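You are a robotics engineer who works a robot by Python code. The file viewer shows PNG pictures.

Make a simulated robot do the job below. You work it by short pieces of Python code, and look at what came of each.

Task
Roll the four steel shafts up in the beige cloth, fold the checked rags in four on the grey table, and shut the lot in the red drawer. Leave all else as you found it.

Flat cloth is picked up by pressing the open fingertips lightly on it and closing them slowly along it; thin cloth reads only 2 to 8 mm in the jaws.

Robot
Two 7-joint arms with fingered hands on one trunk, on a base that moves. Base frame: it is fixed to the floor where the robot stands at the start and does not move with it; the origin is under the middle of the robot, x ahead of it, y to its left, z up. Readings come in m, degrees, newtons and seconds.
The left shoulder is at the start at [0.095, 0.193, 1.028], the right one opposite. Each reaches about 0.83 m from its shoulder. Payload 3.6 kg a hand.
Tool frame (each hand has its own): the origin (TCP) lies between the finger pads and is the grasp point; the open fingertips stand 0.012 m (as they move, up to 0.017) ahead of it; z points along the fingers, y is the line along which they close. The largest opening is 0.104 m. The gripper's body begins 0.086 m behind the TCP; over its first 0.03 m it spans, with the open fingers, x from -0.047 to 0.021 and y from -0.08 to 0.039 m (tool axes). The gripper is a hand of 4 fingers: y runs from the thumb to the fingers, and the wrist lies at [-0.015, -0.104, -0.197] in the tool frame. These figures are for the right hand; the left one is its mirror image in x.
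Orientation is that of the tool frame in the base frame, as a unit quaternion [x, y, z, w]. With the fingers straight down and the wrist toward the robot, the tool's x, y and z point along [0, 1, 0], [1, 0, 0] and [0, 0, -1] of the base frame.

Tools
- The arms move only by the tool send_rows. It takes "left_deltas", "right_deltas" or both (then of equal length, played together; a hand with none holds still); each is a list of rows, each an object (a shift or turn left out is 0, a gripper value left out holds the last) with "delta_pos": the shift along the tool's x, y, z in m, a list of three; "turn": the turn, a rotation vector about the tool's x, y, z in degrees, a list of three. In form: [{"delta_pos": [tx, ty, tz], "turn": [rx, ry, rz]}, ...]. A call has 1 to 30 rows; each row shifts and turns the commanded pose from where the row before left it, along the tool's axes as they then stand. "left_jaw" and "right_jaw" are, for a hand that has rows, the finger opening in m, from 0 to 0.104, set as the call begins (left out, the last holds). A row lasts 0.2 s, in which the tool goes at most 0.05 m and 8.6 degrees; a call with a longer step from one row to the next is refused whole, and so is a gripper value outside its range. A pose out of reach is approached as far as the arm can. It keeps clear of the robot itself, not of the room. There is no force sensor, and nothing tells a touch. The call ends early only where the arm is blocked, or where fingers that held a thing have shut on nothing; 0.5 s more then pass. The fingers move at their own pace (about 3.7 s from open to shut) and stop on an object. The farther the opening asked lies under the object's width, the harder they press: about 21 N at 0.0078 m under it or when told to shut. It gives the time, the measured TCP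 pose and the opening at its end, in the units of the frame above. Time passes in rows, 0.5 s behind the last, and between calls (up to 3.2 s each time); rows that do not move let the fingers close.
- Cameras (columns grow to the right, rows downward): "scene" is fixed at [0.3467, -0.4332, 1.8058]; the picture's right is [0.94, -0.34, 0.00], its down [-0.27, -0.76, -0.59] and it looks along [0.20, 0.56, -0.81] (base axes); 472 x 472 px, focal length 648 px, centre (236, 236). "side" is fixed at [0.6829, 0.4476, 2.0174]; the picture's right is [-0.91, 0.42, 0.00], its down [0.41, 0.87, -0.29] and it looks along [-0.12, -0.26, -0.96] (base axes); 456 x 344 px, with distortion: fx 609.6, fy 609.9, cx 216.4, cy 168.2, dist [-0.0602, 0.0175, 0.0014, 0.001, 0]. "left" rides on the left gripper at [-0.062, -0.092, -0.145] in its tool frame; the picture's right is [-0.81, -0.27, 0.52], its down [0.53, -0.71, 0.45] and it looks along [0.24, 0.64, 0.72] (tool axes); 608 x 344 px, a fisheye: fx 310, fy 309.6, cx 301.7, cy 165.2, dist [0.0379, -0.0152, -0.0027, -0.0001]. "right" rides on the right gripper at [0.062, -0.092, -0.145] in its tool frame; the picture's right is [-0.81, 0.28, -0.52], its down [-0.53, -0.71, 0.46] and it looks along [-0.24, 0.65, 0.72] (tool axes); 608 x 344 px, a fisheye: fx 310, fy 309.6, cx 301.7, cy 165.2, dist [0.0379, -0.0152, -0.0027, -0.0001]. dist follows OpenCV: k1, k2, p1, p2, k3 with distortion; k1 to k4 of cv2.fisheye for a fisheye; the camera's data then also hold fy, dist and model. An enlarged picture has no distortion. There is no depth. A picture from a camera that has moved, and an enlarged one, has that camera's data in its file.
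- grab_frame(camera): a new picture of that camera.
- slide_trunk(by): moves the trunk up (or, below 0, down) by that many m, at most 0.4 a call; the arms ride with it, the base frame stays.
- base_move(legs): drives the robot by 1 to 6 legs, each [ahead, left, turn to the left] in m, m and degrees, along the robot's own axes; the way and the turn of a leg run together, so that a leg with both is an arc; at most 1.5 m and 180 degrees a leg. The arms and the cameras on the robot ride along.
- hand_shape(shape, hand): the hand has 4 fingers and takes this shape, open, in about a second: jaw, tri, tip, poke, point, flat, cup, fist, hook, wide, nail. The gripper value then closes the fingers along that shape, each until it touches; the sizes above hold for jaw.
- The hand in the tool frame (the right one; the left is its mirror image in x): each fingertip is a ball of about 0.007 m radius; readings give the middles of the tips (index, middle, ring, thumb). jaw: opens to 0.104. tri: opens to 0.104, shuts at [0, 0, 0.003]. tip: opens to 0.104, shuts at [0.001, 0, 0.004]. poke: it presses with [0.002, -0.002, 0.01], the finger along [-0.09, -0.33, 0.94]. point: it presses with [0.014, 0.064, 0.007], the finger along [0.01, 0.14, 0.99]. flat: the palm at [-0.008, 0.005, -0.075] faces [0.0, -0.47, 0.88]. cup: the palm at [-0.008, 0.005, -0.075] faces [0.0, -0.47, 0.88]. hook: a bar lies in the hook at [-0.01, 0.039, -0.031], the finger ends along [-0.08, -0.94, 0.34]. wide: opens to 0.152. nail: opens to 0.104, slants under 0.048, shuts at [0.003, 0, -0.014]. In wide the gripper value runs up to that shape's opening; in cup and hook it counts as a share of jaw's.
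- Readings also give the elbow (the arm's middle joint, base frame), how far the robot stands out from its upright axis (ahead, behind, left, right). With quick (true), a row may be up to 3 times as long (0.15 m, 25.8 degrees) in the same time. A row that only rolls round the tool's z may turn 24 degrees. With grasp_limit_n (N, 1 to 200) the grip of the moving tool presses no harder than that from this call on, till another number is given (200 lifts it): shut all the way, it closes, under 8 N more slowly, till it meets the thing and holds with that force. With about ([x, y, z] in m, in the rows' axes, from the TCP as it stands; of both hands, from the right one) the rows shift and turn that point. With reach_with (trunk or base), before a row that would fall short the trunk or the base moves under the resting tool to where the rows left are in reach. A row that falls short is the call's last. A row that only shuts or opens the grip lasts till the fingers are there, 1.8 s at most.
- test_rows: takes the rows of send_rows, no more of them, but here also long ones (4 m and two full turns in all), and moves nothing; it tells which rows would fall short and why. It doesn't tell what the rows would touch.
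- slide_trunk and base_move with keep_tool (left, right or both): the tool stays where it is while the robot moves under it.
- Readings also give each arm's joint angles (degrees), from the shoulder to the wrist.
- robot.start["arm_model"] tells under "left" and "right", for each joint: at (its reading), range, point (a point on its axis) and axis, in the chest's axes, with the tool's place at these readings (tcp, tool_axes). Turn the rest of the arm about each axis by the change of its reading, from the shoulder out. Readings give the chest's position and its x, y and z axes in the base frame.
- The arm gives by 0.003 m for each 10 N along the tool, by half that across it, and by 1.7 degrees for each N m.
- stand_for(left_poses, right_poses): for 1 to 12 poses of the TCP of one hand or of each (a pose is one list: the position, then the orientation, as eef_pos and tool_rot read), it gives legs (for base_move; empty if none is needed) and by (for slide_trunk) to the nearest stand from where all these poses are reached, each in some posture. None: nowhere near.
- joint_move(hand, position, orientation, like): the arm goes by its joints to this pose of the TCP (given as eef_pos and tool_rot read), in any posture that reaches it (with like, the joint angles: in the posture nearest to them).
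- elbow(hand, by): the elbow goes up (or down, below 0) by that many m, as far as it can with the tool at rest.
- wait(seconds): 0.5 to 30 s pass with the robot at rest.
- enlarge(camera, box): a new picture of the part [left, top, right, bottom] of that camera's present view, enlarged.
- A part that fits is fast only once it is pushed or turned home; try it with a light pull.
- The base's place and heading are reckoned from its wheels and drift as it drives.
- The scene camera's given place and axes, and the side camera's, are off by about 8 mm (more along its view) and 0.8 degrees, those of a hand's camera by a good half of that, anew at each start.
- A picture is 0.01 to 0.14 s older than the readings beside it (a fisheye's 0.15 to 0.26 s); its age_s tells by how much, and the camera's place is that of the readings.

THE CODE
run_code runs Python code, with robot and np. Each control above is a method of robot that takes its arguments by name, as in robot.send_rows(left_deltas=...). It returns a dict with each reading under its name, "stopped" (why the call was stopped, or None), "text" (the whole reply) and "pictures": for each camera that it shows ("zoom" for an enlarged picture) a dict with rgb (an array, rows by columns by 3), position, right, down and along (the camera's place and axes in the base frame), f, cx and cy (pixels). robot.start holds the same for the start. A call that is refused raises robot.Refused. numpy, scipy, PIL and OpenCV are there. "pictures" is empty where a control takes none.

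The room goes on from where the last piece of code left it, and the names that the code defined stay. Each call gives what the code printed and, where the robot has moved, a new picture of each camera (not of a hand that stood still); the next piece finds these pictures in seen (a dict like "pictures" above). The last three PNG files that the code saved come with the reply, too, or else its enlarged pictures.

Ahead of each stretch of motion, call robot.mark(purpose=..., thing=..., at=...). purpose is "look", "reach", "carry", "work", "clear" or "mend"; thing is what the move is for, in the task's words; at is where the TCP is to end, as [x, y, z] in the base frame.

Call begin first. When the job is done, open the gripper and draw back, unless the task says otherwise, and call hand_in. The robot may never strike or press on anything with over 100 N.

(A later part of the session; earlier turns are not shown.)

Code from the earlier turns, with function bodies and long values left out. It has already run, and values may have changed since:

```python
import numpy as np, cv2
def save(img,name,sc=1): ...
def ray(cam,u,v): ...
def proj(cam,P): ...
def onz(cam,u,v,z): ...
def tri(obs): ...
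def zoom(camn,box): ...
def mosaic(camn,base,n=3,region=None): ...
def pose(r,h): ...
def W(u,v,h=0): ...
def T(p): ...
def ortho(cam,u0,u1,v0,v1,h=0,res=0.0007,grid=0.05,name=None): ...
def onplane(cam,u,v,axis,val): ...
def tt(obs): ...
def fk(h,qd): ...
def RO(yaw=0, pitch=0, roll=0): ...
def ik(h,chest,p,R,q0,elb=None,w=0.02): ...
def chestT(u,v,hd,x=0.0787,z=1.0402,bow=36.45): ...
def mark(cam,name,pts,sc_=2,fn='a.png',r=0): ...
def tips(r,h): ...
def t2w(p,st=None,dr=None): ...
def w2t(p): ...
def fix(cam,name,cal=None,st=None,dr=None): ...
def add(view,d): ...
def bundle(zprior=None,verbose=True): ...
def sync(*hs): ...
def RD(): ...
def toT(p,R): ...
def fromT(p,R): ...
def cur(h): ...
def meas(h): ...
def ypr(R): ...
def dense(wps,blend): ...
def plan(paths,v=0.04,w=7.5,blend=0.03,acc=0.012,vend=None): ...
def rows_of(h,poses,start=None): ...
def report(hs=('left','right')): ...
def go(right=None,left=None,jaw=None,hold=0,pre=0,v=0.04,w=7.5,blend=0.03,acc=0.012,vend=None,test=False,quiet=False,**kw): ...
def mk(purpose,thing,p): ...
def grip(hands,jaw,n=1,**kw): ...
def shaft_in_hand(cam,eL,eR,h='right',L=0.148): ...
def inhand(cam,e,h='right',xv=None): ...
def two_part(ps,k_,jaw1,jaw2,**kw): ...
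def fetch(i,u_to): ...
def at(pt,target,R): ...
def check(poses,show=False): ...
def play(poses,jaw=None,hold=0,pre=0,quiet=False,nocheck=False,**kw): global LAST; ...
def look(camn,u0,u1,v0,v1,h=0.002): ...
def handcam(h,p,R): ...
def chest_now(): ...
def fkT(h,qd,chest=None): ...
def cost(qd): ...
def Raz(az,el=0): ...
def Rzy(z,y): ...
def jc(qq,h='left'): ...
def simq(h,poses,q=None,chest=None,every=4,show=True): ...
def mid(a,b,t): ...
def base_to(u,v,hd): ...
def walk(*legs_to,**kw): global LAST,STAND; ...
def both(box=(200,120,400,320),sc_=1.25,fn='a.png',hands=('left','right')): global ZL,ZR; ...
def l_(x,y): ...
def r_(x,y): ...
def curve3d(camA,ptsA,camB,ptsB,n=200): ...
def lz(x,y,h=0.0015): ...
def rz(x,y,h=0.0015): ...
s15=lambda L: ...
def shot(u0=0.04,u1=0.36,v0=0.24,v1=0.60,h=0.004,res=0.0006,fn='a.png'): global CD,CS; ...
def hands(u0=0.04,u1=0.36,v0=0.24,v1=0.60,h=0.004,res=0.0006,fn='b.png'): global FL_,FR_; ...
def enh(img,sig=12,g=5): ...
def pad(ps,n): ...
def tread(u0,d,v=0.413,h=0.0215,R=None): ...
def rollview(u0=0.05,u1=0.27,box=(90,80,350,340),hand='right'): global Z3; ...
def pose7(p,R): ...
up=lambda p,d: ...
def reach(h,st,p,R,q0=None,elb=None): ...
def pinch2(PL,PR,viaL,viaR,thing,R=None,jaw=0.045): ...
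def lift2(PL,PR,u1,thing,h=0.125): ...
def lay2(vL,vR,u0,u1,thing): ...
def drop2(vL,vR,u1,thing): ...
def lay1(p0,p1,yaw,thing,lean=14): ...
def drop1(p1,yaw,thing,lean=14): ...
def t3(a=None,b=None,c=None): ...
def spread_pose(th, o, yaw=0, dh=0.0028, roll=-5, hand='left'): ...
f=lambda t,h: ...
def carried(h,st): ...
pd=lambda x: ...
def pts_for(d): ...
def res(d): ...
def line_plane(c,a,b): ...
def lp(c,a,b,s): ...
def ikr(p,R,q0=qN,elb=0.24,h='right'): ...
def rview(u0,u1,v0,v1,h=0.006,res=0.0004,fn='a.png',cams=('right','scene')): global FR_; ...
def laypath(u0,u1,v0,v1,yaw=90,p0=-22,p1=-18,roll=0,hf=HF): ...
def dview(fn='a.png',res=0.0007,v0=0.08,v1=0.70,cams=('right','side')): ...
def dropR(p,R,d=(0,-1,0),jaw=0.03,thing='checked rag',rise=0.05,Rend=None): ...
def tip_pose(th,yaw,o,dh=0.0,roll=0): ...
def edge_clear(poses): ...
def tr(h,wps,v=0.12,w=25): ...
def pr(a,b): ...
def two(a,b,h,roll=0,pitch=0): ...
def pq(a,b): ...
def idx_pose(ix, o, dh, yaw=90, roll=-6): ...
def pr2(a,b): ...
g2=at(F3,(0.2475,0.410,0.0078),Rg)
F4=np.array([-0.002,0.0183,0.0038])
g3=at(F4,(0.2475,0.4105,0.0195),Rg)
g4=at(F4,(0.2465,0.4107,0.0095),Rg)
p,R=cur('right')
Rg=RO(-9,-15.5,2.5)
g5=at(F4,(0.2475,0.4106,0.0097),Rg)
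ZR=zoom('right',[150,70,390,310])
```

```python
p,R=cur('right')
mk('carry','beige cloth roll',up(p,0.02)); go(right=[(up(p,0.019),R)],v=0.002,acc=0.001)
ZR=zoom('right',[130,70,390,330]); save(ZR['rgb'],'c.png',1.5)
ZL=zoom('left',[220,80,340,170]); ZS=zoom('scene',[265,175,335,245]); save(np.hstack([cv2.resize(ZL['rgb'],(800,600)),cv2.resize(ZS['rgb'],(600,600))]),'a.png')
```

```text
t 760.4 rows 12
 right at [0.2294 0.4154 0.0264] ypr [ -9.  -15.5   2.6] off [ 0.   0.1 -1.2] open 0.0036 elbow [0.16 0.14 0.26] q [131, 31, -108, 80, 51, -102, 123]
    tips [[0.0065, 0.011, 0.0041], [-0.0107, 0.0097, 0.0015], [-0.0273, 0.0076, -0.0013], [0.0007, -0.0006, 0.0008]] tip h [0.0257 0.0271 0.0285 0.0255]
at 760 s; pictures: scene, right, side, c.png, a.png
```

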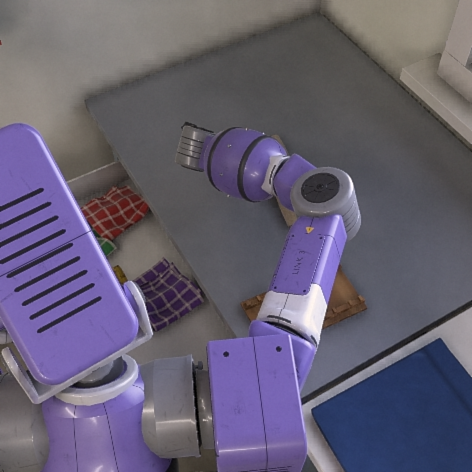

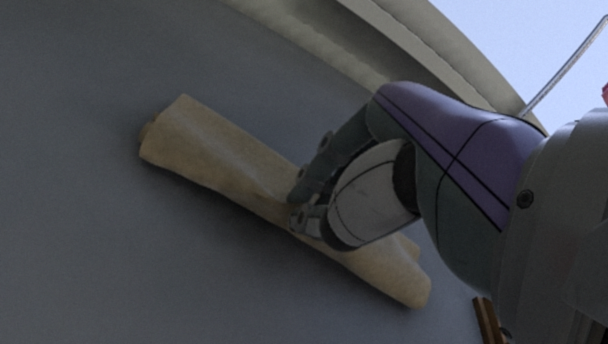

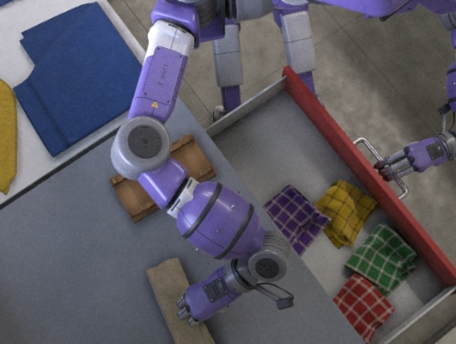

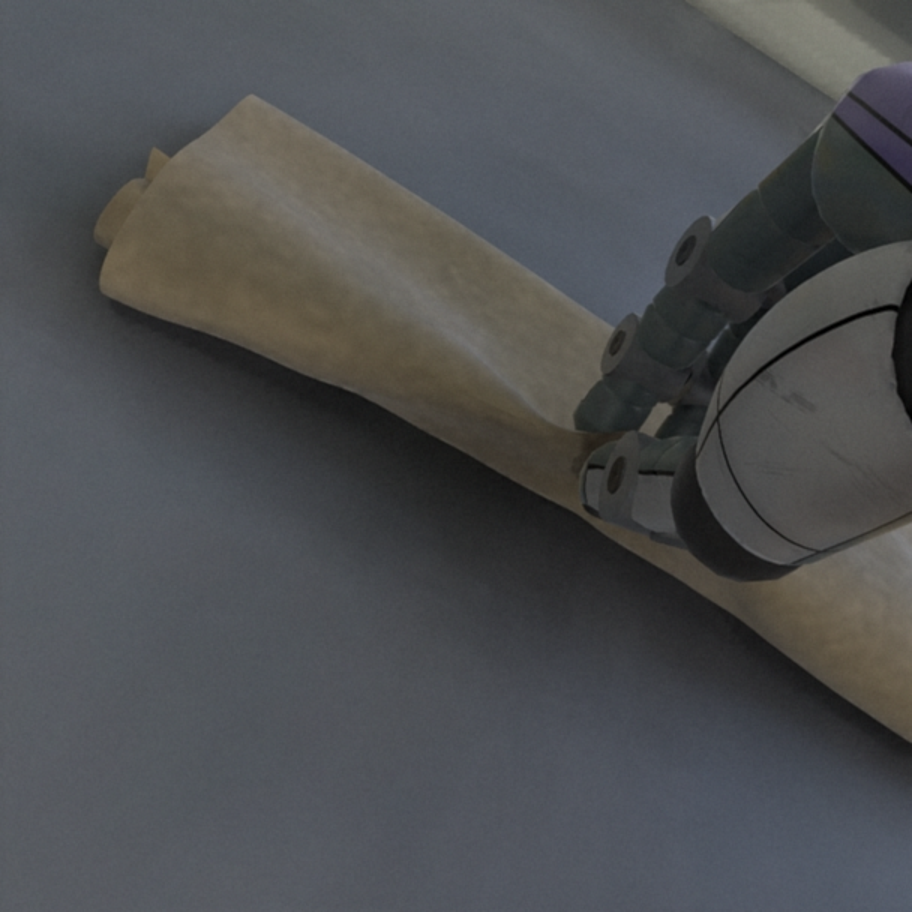

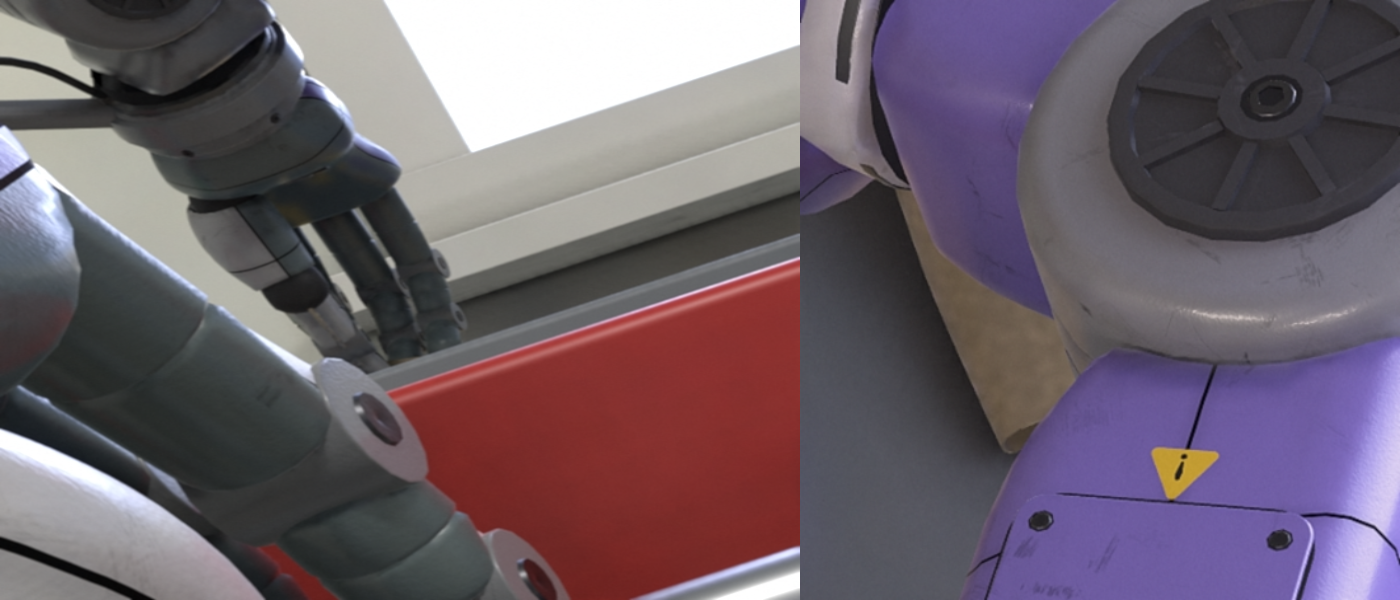

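```python
p,R=cur('right'); n_=RO(-9).apply([0,1,0])
q=p+0.013*n_+[0,0,0.016]
mk('carry','beige cloth roll',q); go(right=[(q,RO(-9,-12,2.5))],v=0.0025,w=1,acc=0.001)
ZR=zoom('right',[130,70,390,330]); save(ZR['rgb'],'c.png',1.5)
ZL=zoom('left',[220,80,340,170]); ZD=zoom('side',[125,245,225,324]); save(np.hstack([cv2.resize(ZL['rgb'],(800,600)),cv2.resize(ZD['rgb'],(790,600))]),'a.png')
rview(0.17,0.35,0.26,0.55,0.012,0.0004,'b.png',cams=('right','side'))
```

```text
t 763.2 rows 11
 right at [0.243  0.4134 0.0425] ypr [ -9.1 -12.1   2.8] off [ 0.9  0.1 -1.1] open 0.0023 elbow [0.17 0.12 0.27] q [132, 34, -106, 79, 53, -101, 120]
    tips [[0.0065, 0.011, 0.0041], [-0.0113, 0.0097, 0.0031], [-0.0269, 0.0056, -0.0013], [0.0006, -0.0011, 0.0012]] tip h [0.0411 0.041  0.0436 0.0411]
at 763 s; pictures: scene, right, side, c.png, a.png, b.png
```

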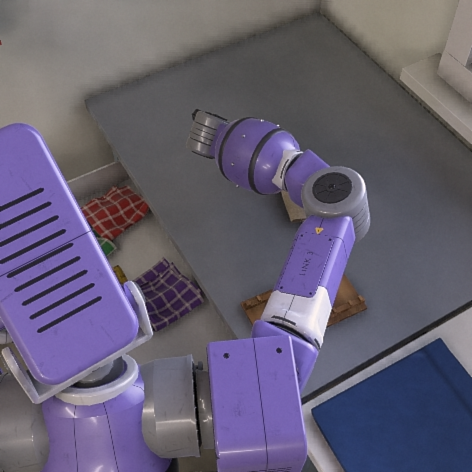

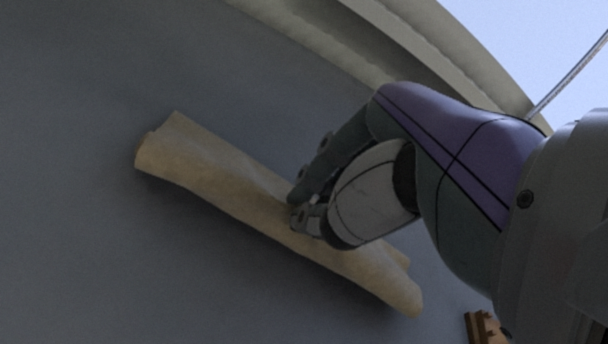

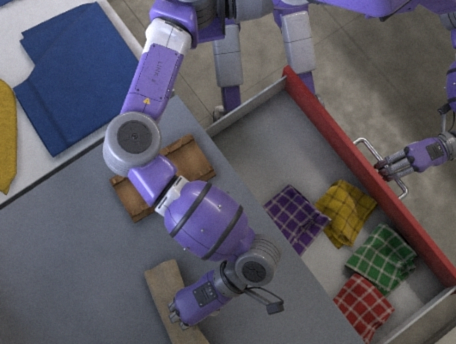

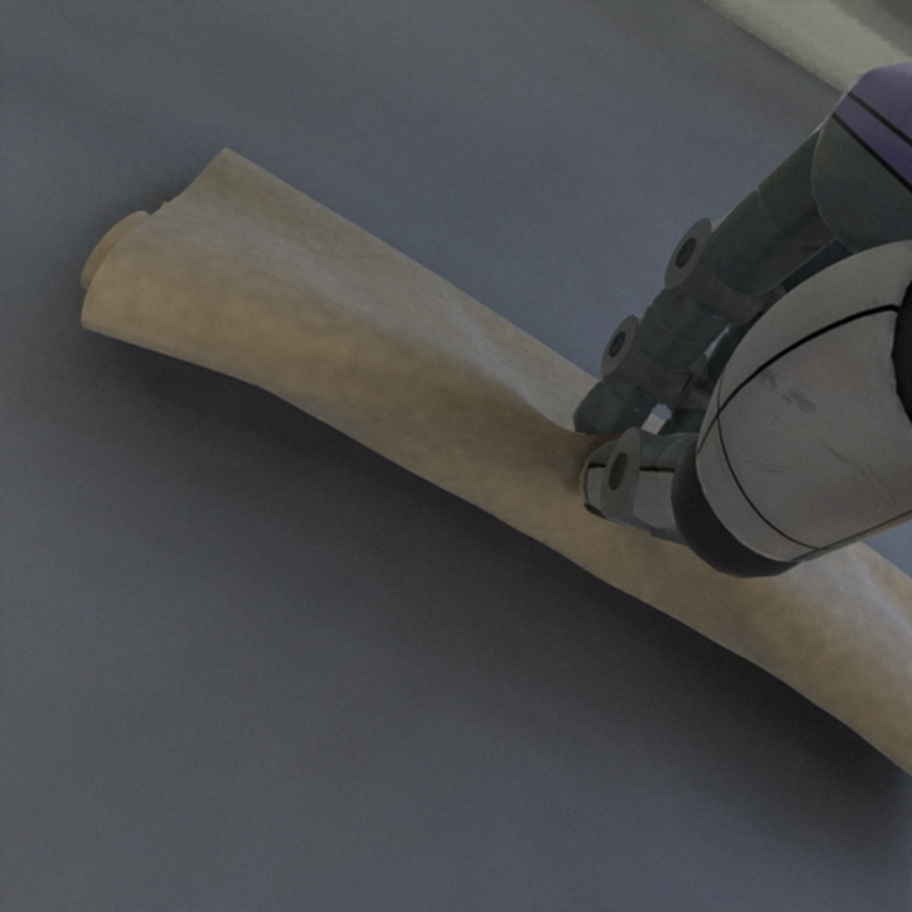

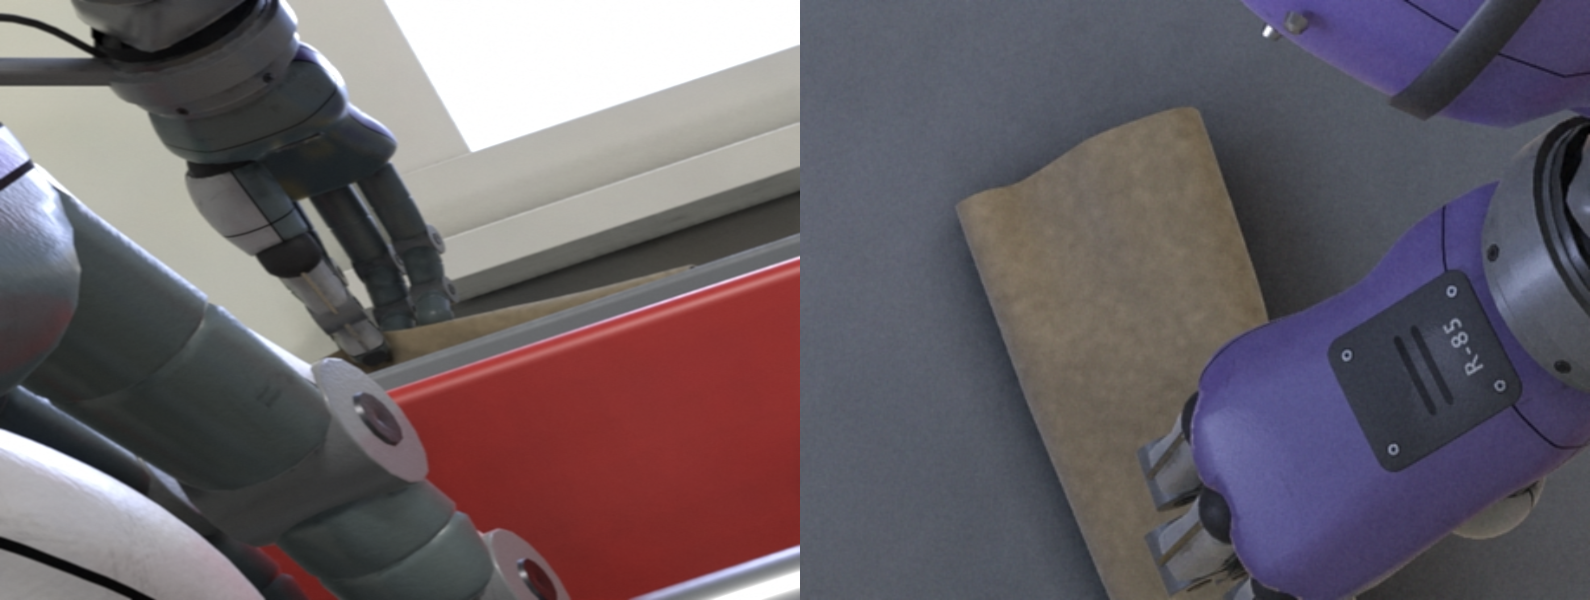

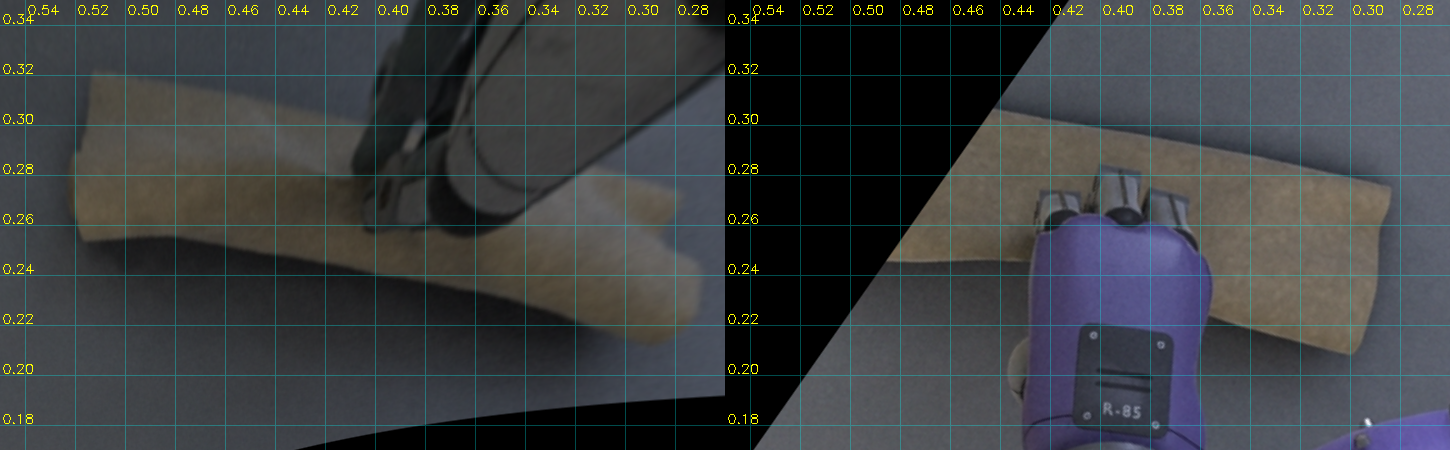

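```python
p,R=cur('right')
q=p+0.013*n_+[0,0,0.014]
mk('carry','beige cloth roll',q); go(right=[(q,RO(-9,-8,2.5))],v=0.0025,w=1,acc=0.001)
def rollshots():
    global ZR,ZL,ZD
    ZR=zoom('right',[120,70,400,340]); save(ZR['rgb'],'c.png',1.5)
    ZL=zoom('left',[220,70,340,160]); ZD=zoom('side',[125,245,225,324]); save(np.hstack([cv2.resize(ZL['rgb'],(800,600)),cv2.resize(ZD['rgb'],(790,600))]),'a.png')
    rview(0.17,0.35,0.26,0.55,0.012,0.0004,'b.png',cams=('right','side'))
rollshots()
```

```text
t 765.4 rows 10
 right at [0.2554 0.412  0.056 ] ypr [-9.1 -8.3  2.8] off [ 0.3  0.7 -1.6] open 0.0023 elbow [0.18 0.11 0.27] q [133, 36, -104, 77, 56, -99, 115]
    tips [[0.0065, 0.011, 0.0041], [-0.0113, 0.0097, 0.0031], [-0.0269, 0.0056, -0.0013], [0.0006, -0.0011, 0.0012]] tip h [0.0538 0.0538 0.0568 0.0547]
at 765 s; pictures: scene, right, side, c.png, a.png, b.png
```

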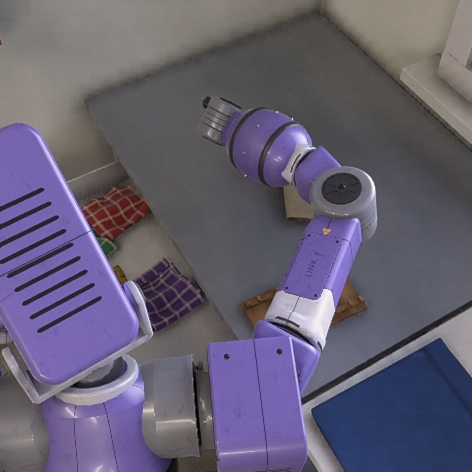

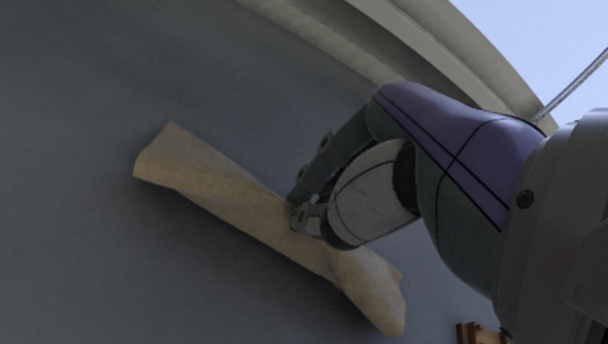

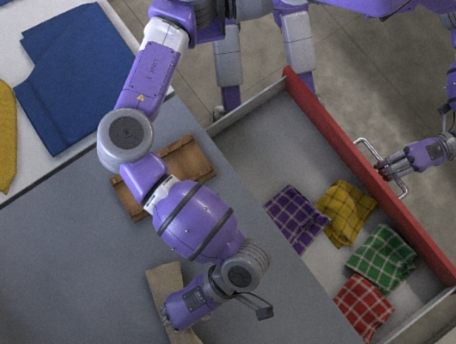

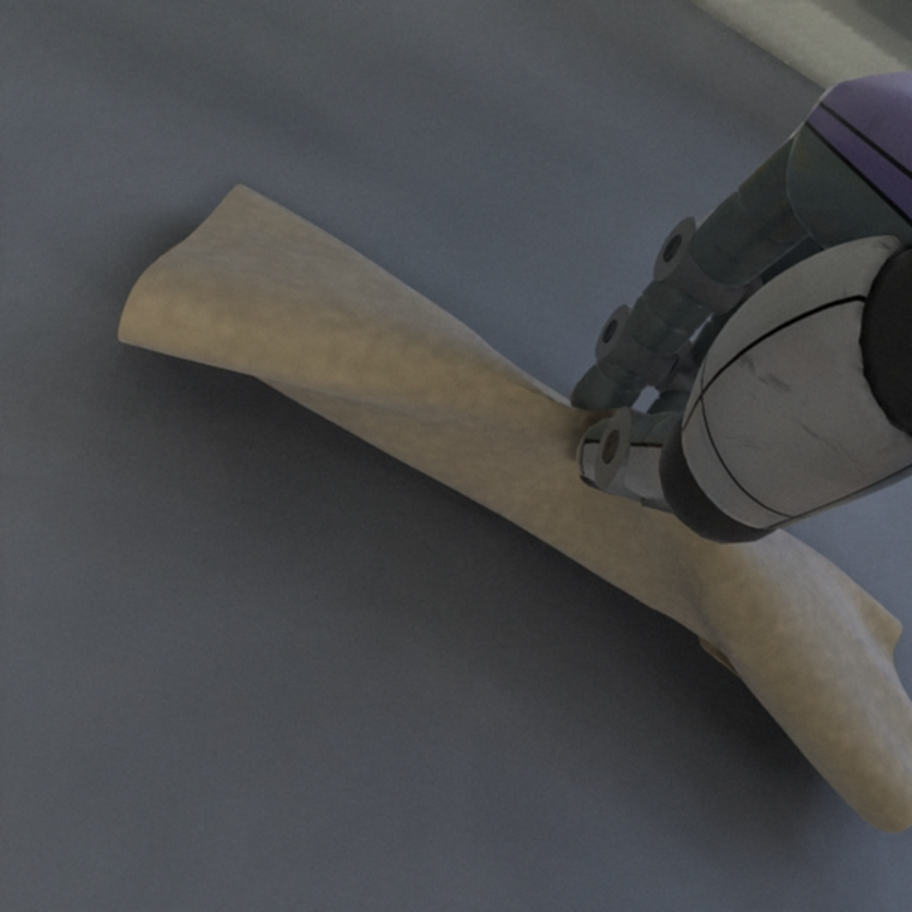

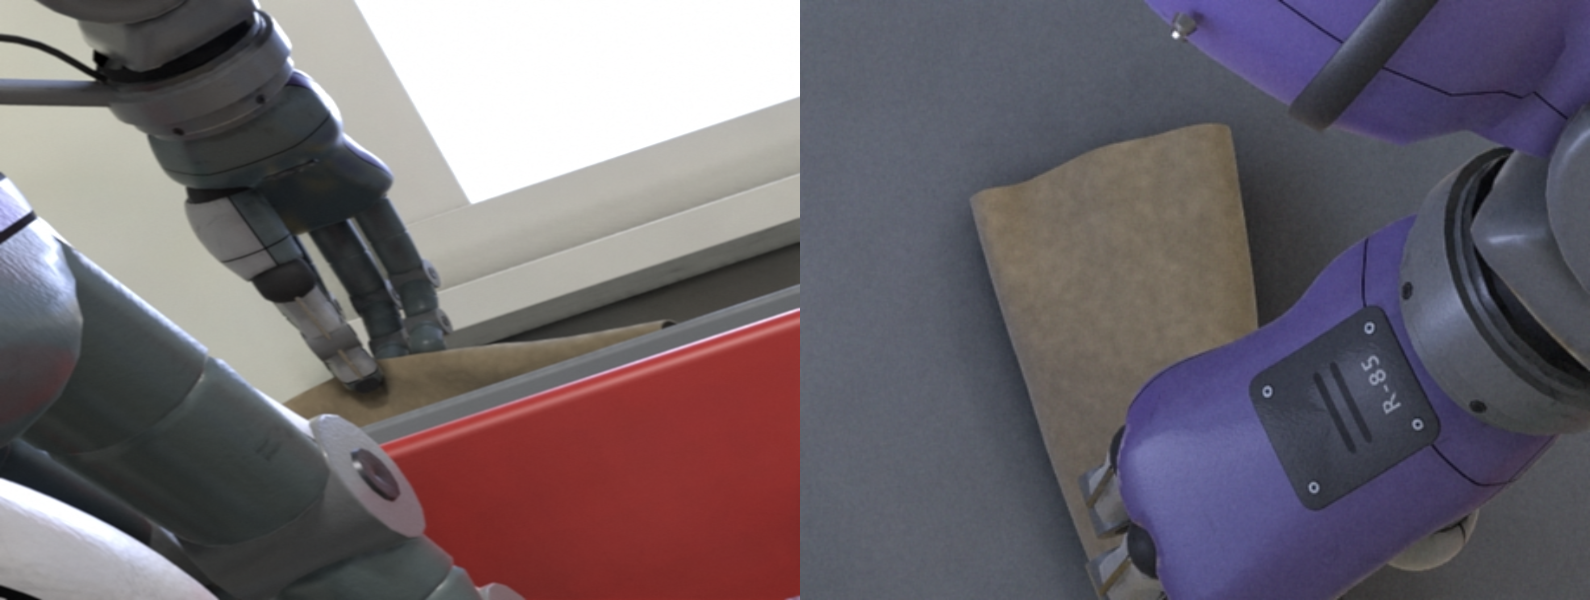

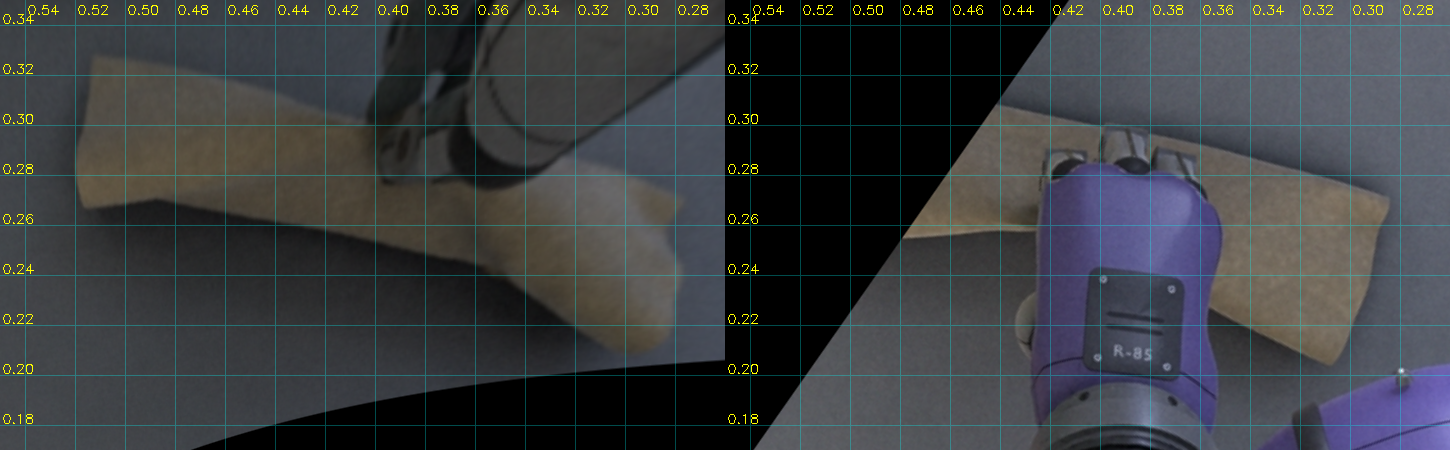

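```python
p,R=cur('right')
q=p+0.011*n_+[0,0,0.015]
mk('carry','beige cloth roll',q); go(right=[(q,RO(-9,-4,2.5))],v=0.0025,w=1,acc=0.001)
rollshots()
```

```text
t 767.9 rows 10
 right at [0.2661 0.4105 0.0701] ypr [-8.9 -3.7  2.6] off [ 0.2  0.9 -2.5] open 0.0021 elbow [0.18 0.11 0.28] q [135, 38, -103, 75, 60, -97, 111]
    tips [[0.0065, 0.011, 0.0041], [-0.0113, 0.0097, 0.0031], [-0.0269, 0.0056, -0.0013], [0.0006, -0.0011, 0.0012]] tip h [0.067  0.0671 0.0706 0.0689]
at 769 s; pictures: scene, right, side, c.png, a.png, b.png
```

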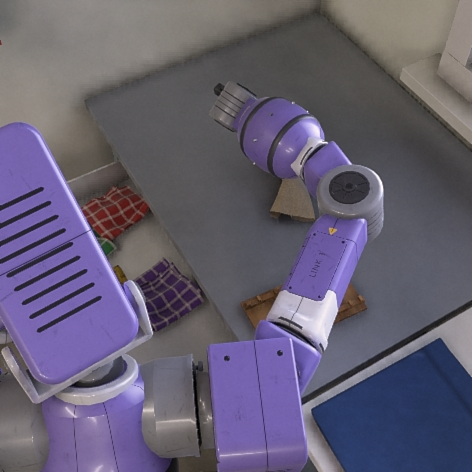

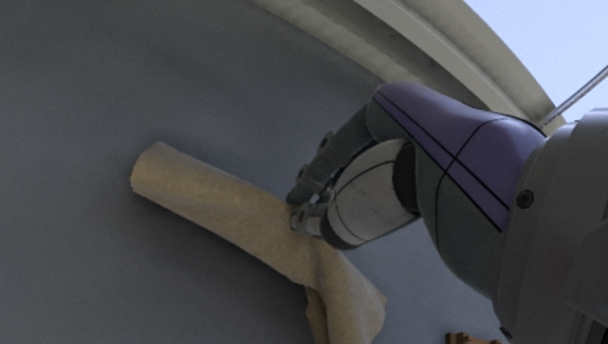

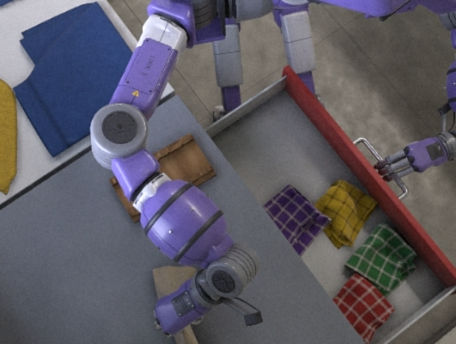

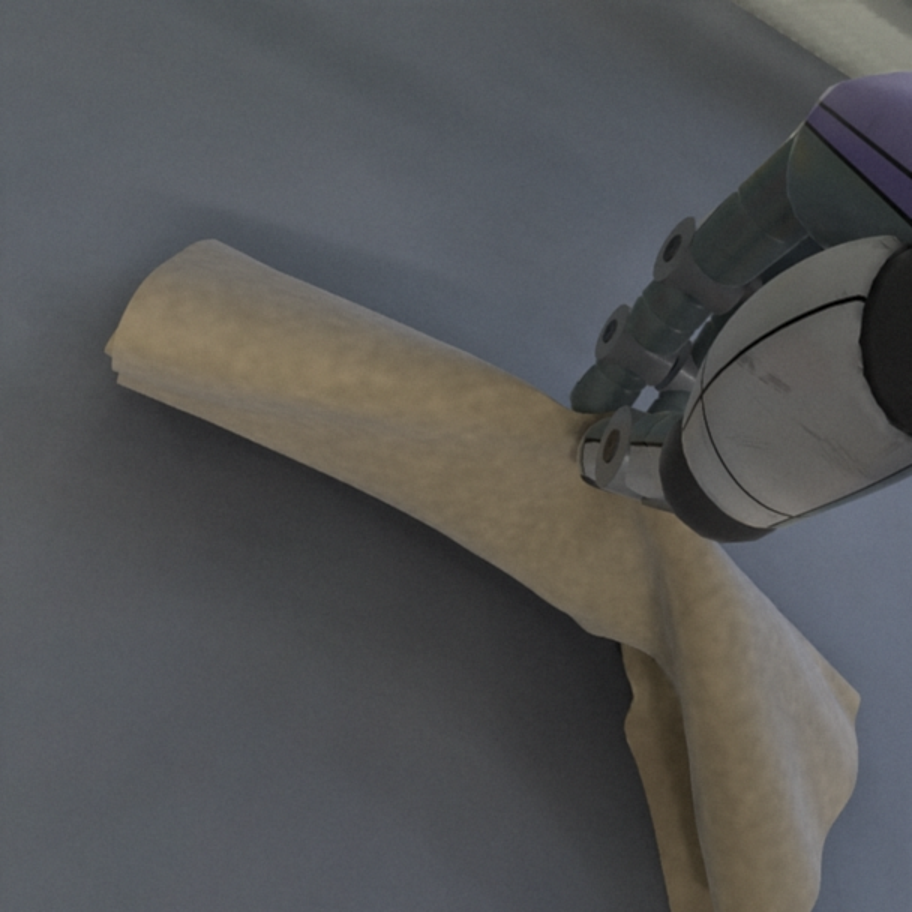

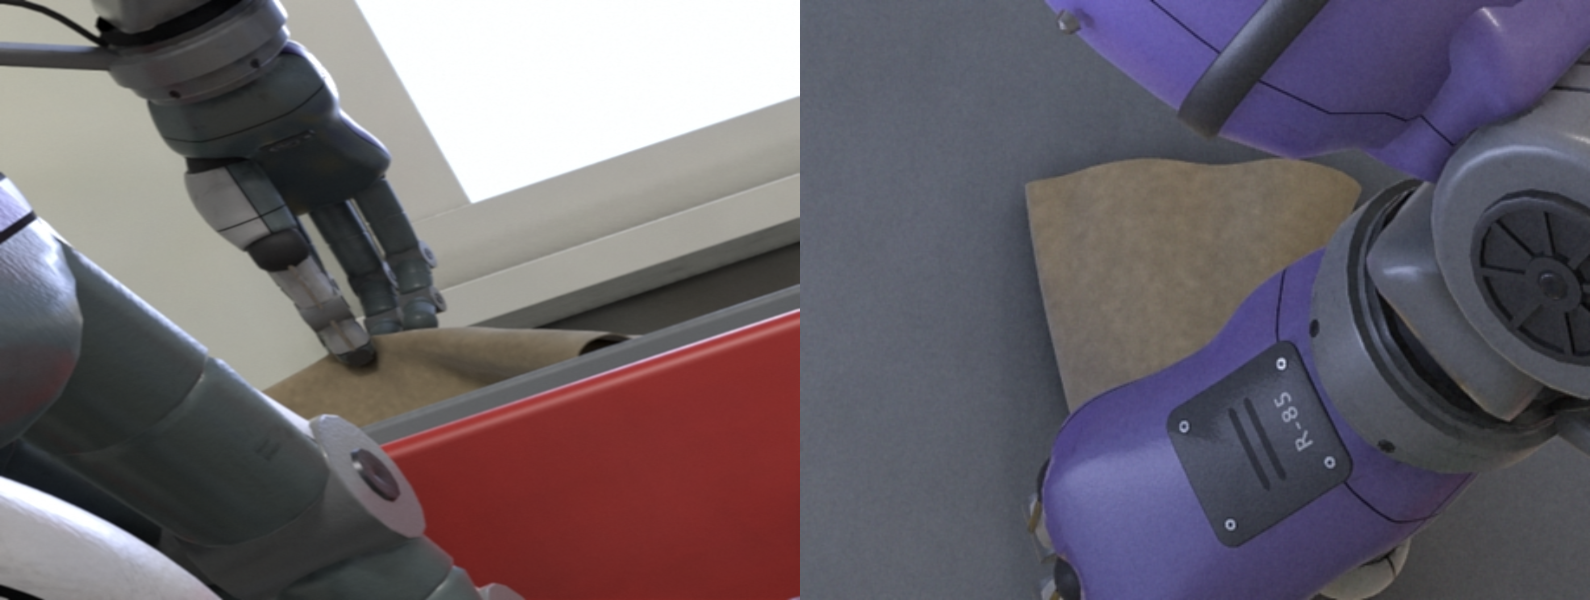

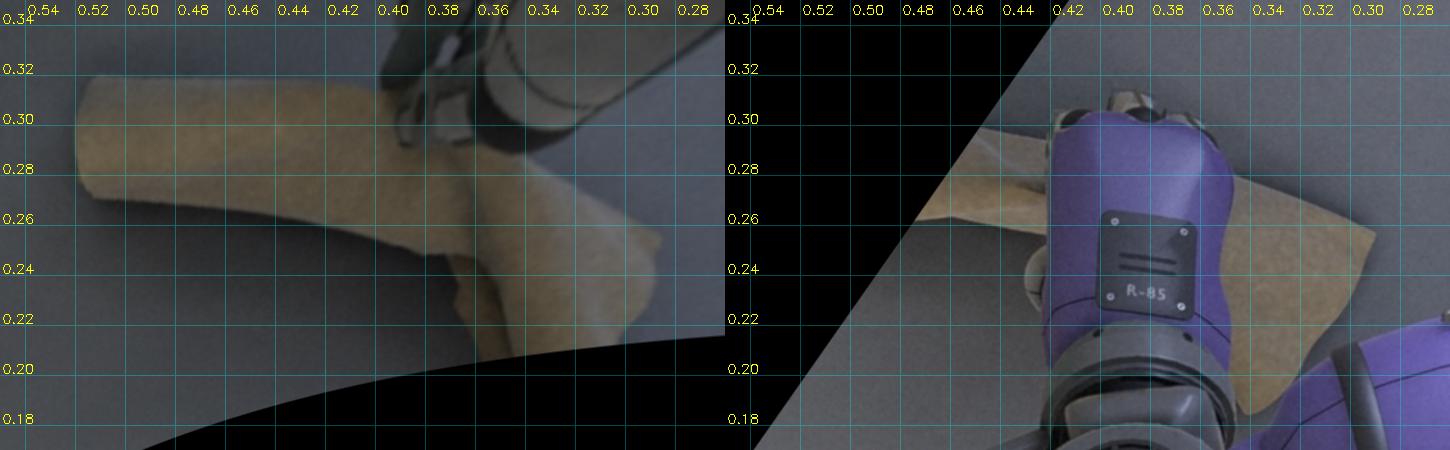

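```python
ZS=zoom('scene',[255,160,335,240]); ZR2=zoom('right',[270,220,400,344]); ZR3=zoom('right',[110,120,240,244])
save(np.hstack([cv2.resize(z['rgb'],(640,640)) for z in (ZS,ZR2,ZR3)]),'a.png')
```

```text
at 769 s; pictures: a.png
```

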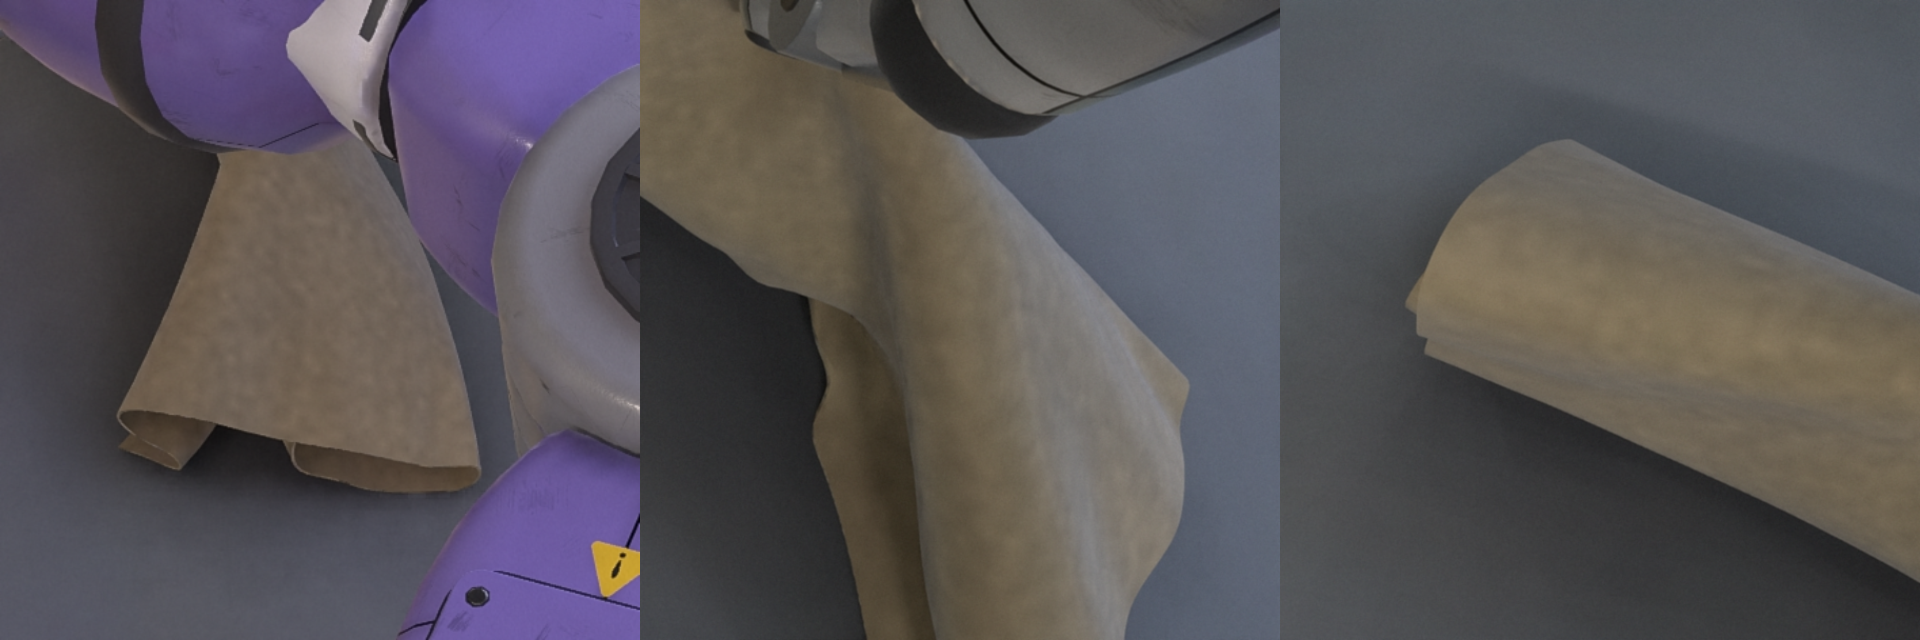

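```python
p,R=cur('right')
q=p+[0,0,0.011]
mk('carry','beige cloth roll',q); go(right=[(q,RO(-9,-2,2.5))],v=0.002,w=0.6,acc=0.001,hold=2)
rollshots()
```

```text
t 770.7 rows 10
 right at [0.2665 0.4101 0.0808] ypr [-8.8 -2.2  2.3] off [ 0.6  0.6 -2.8] open 0.0021 elbow [0.18 0.1  0.29] q [136, 38, -102, 74, 61, -97, 109]
    tips [[0.0065, 0.011, 0.0041], [-0.0113, 0.0097, 0.0031], [-0.0269, 0.0056, -0.0013], [0.0006, -0.0011, 0.0012]] tip h [0.0774 0.0776 0.0812 0.0796]
at 772 s; pictures: scene, right, side, c.png, a.png, b.png
```

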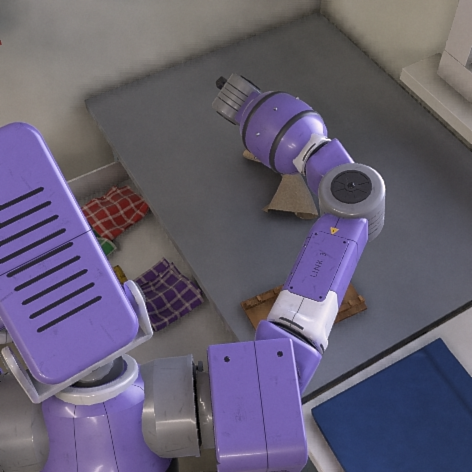

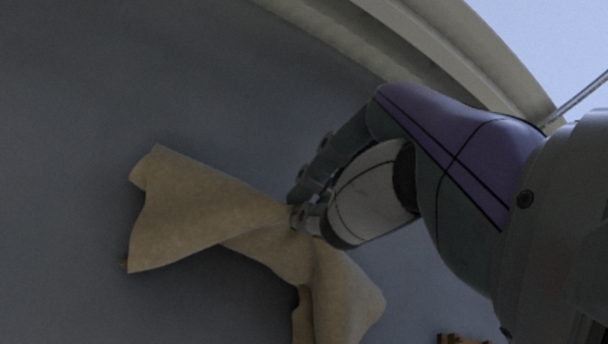

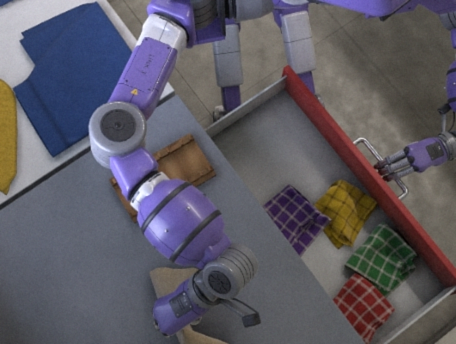

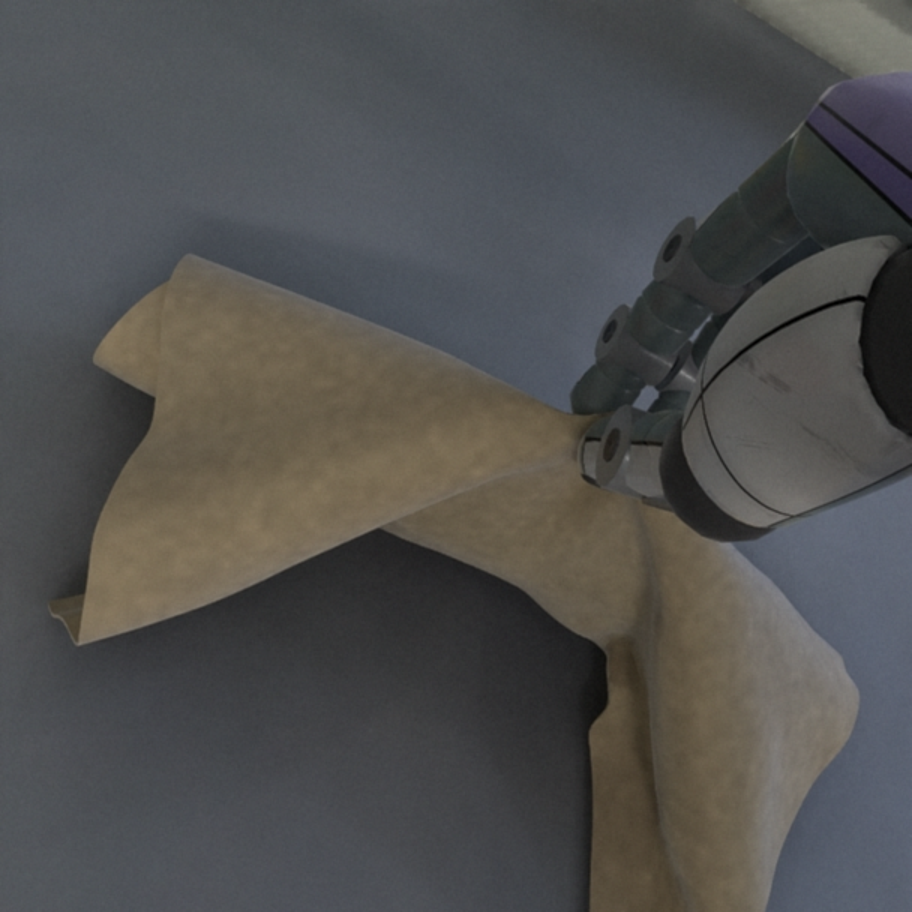

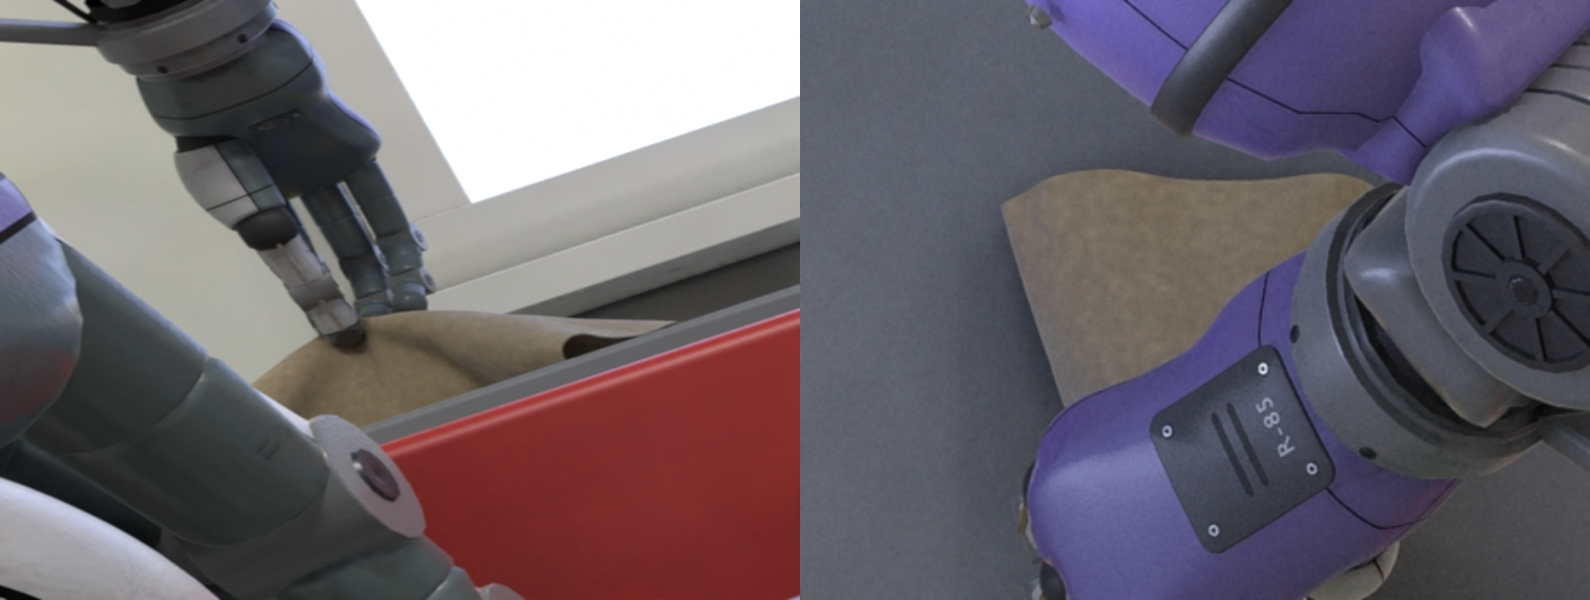

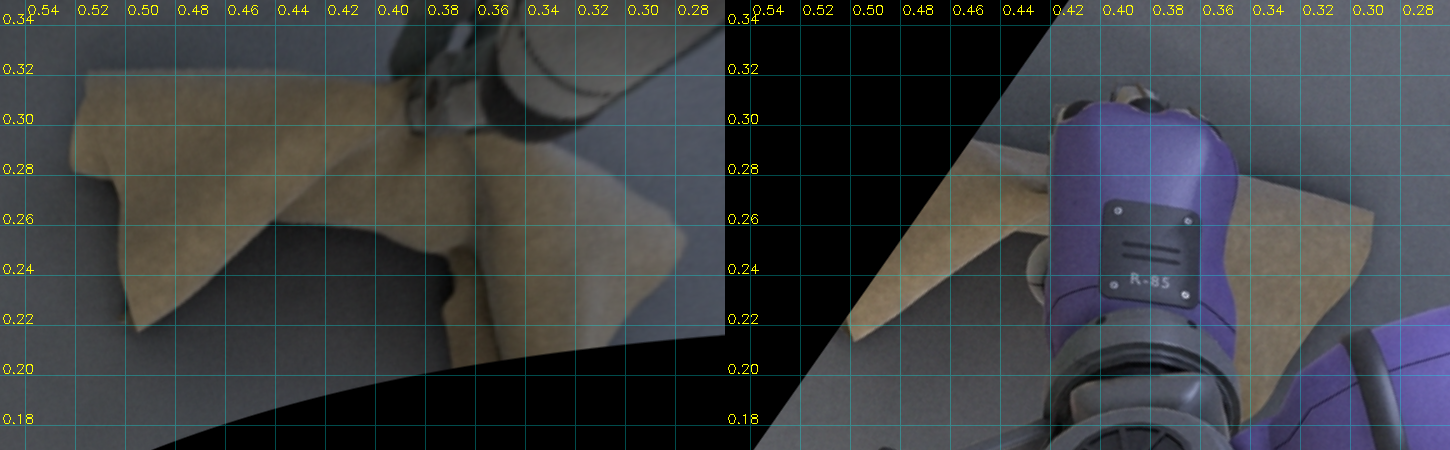

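```python
K0=zoom('right',[270,180,340,250])
q=np.array([0.125,0.385,0.105])
print(tr('right',[(q,RO(0,0,2.5))]))
mk('carry','beige cloth roll',q); go(right=[(q,RO(0,0,2.5))],v=0.016,acc=0.003)
K1=zoom('right',[270,180,340,250]); save(np.hstack([enh(K0['rgb'],30,2),enh(K1['rgb'],30,2)]),'b.png')
ZR=zoom('right',[110,70,410,344]); save(ZR['rgb'],'c.png',1.5)
ZL=zoom('left',[200,40,380,175]); ZS=zoom('scene',[180,130,310,260]); save(np.hstack([cv2.resize(ZL['rgb'],(900,675)),cv2.resize(ZS['rgb'],(675,675))]),'a.png')
```

```text
every row is in reach
t 774.9 rows 14
 right at [0.1258 0.3857 0.1017] ypr [ 0.1 -0.1  2.5] off [ 0.8  0.7 -3.3] open 0.0018 elbow [0.18 0.1  0.33] q [145, 37, -106, 100, 72, -103, 125]
    tips [[0.0065, 0.011, 0.0041], [-0.0113, 0.0097, 0.0031], [-0.0269, 0.0056, -0.0013], [0.0002, 0.0, 0.0011]] tip h [0.0979 0.0981 0.1018 0.1006]
at 776 s; pictures: scene, right, side, b.png, c.png, a.png
```

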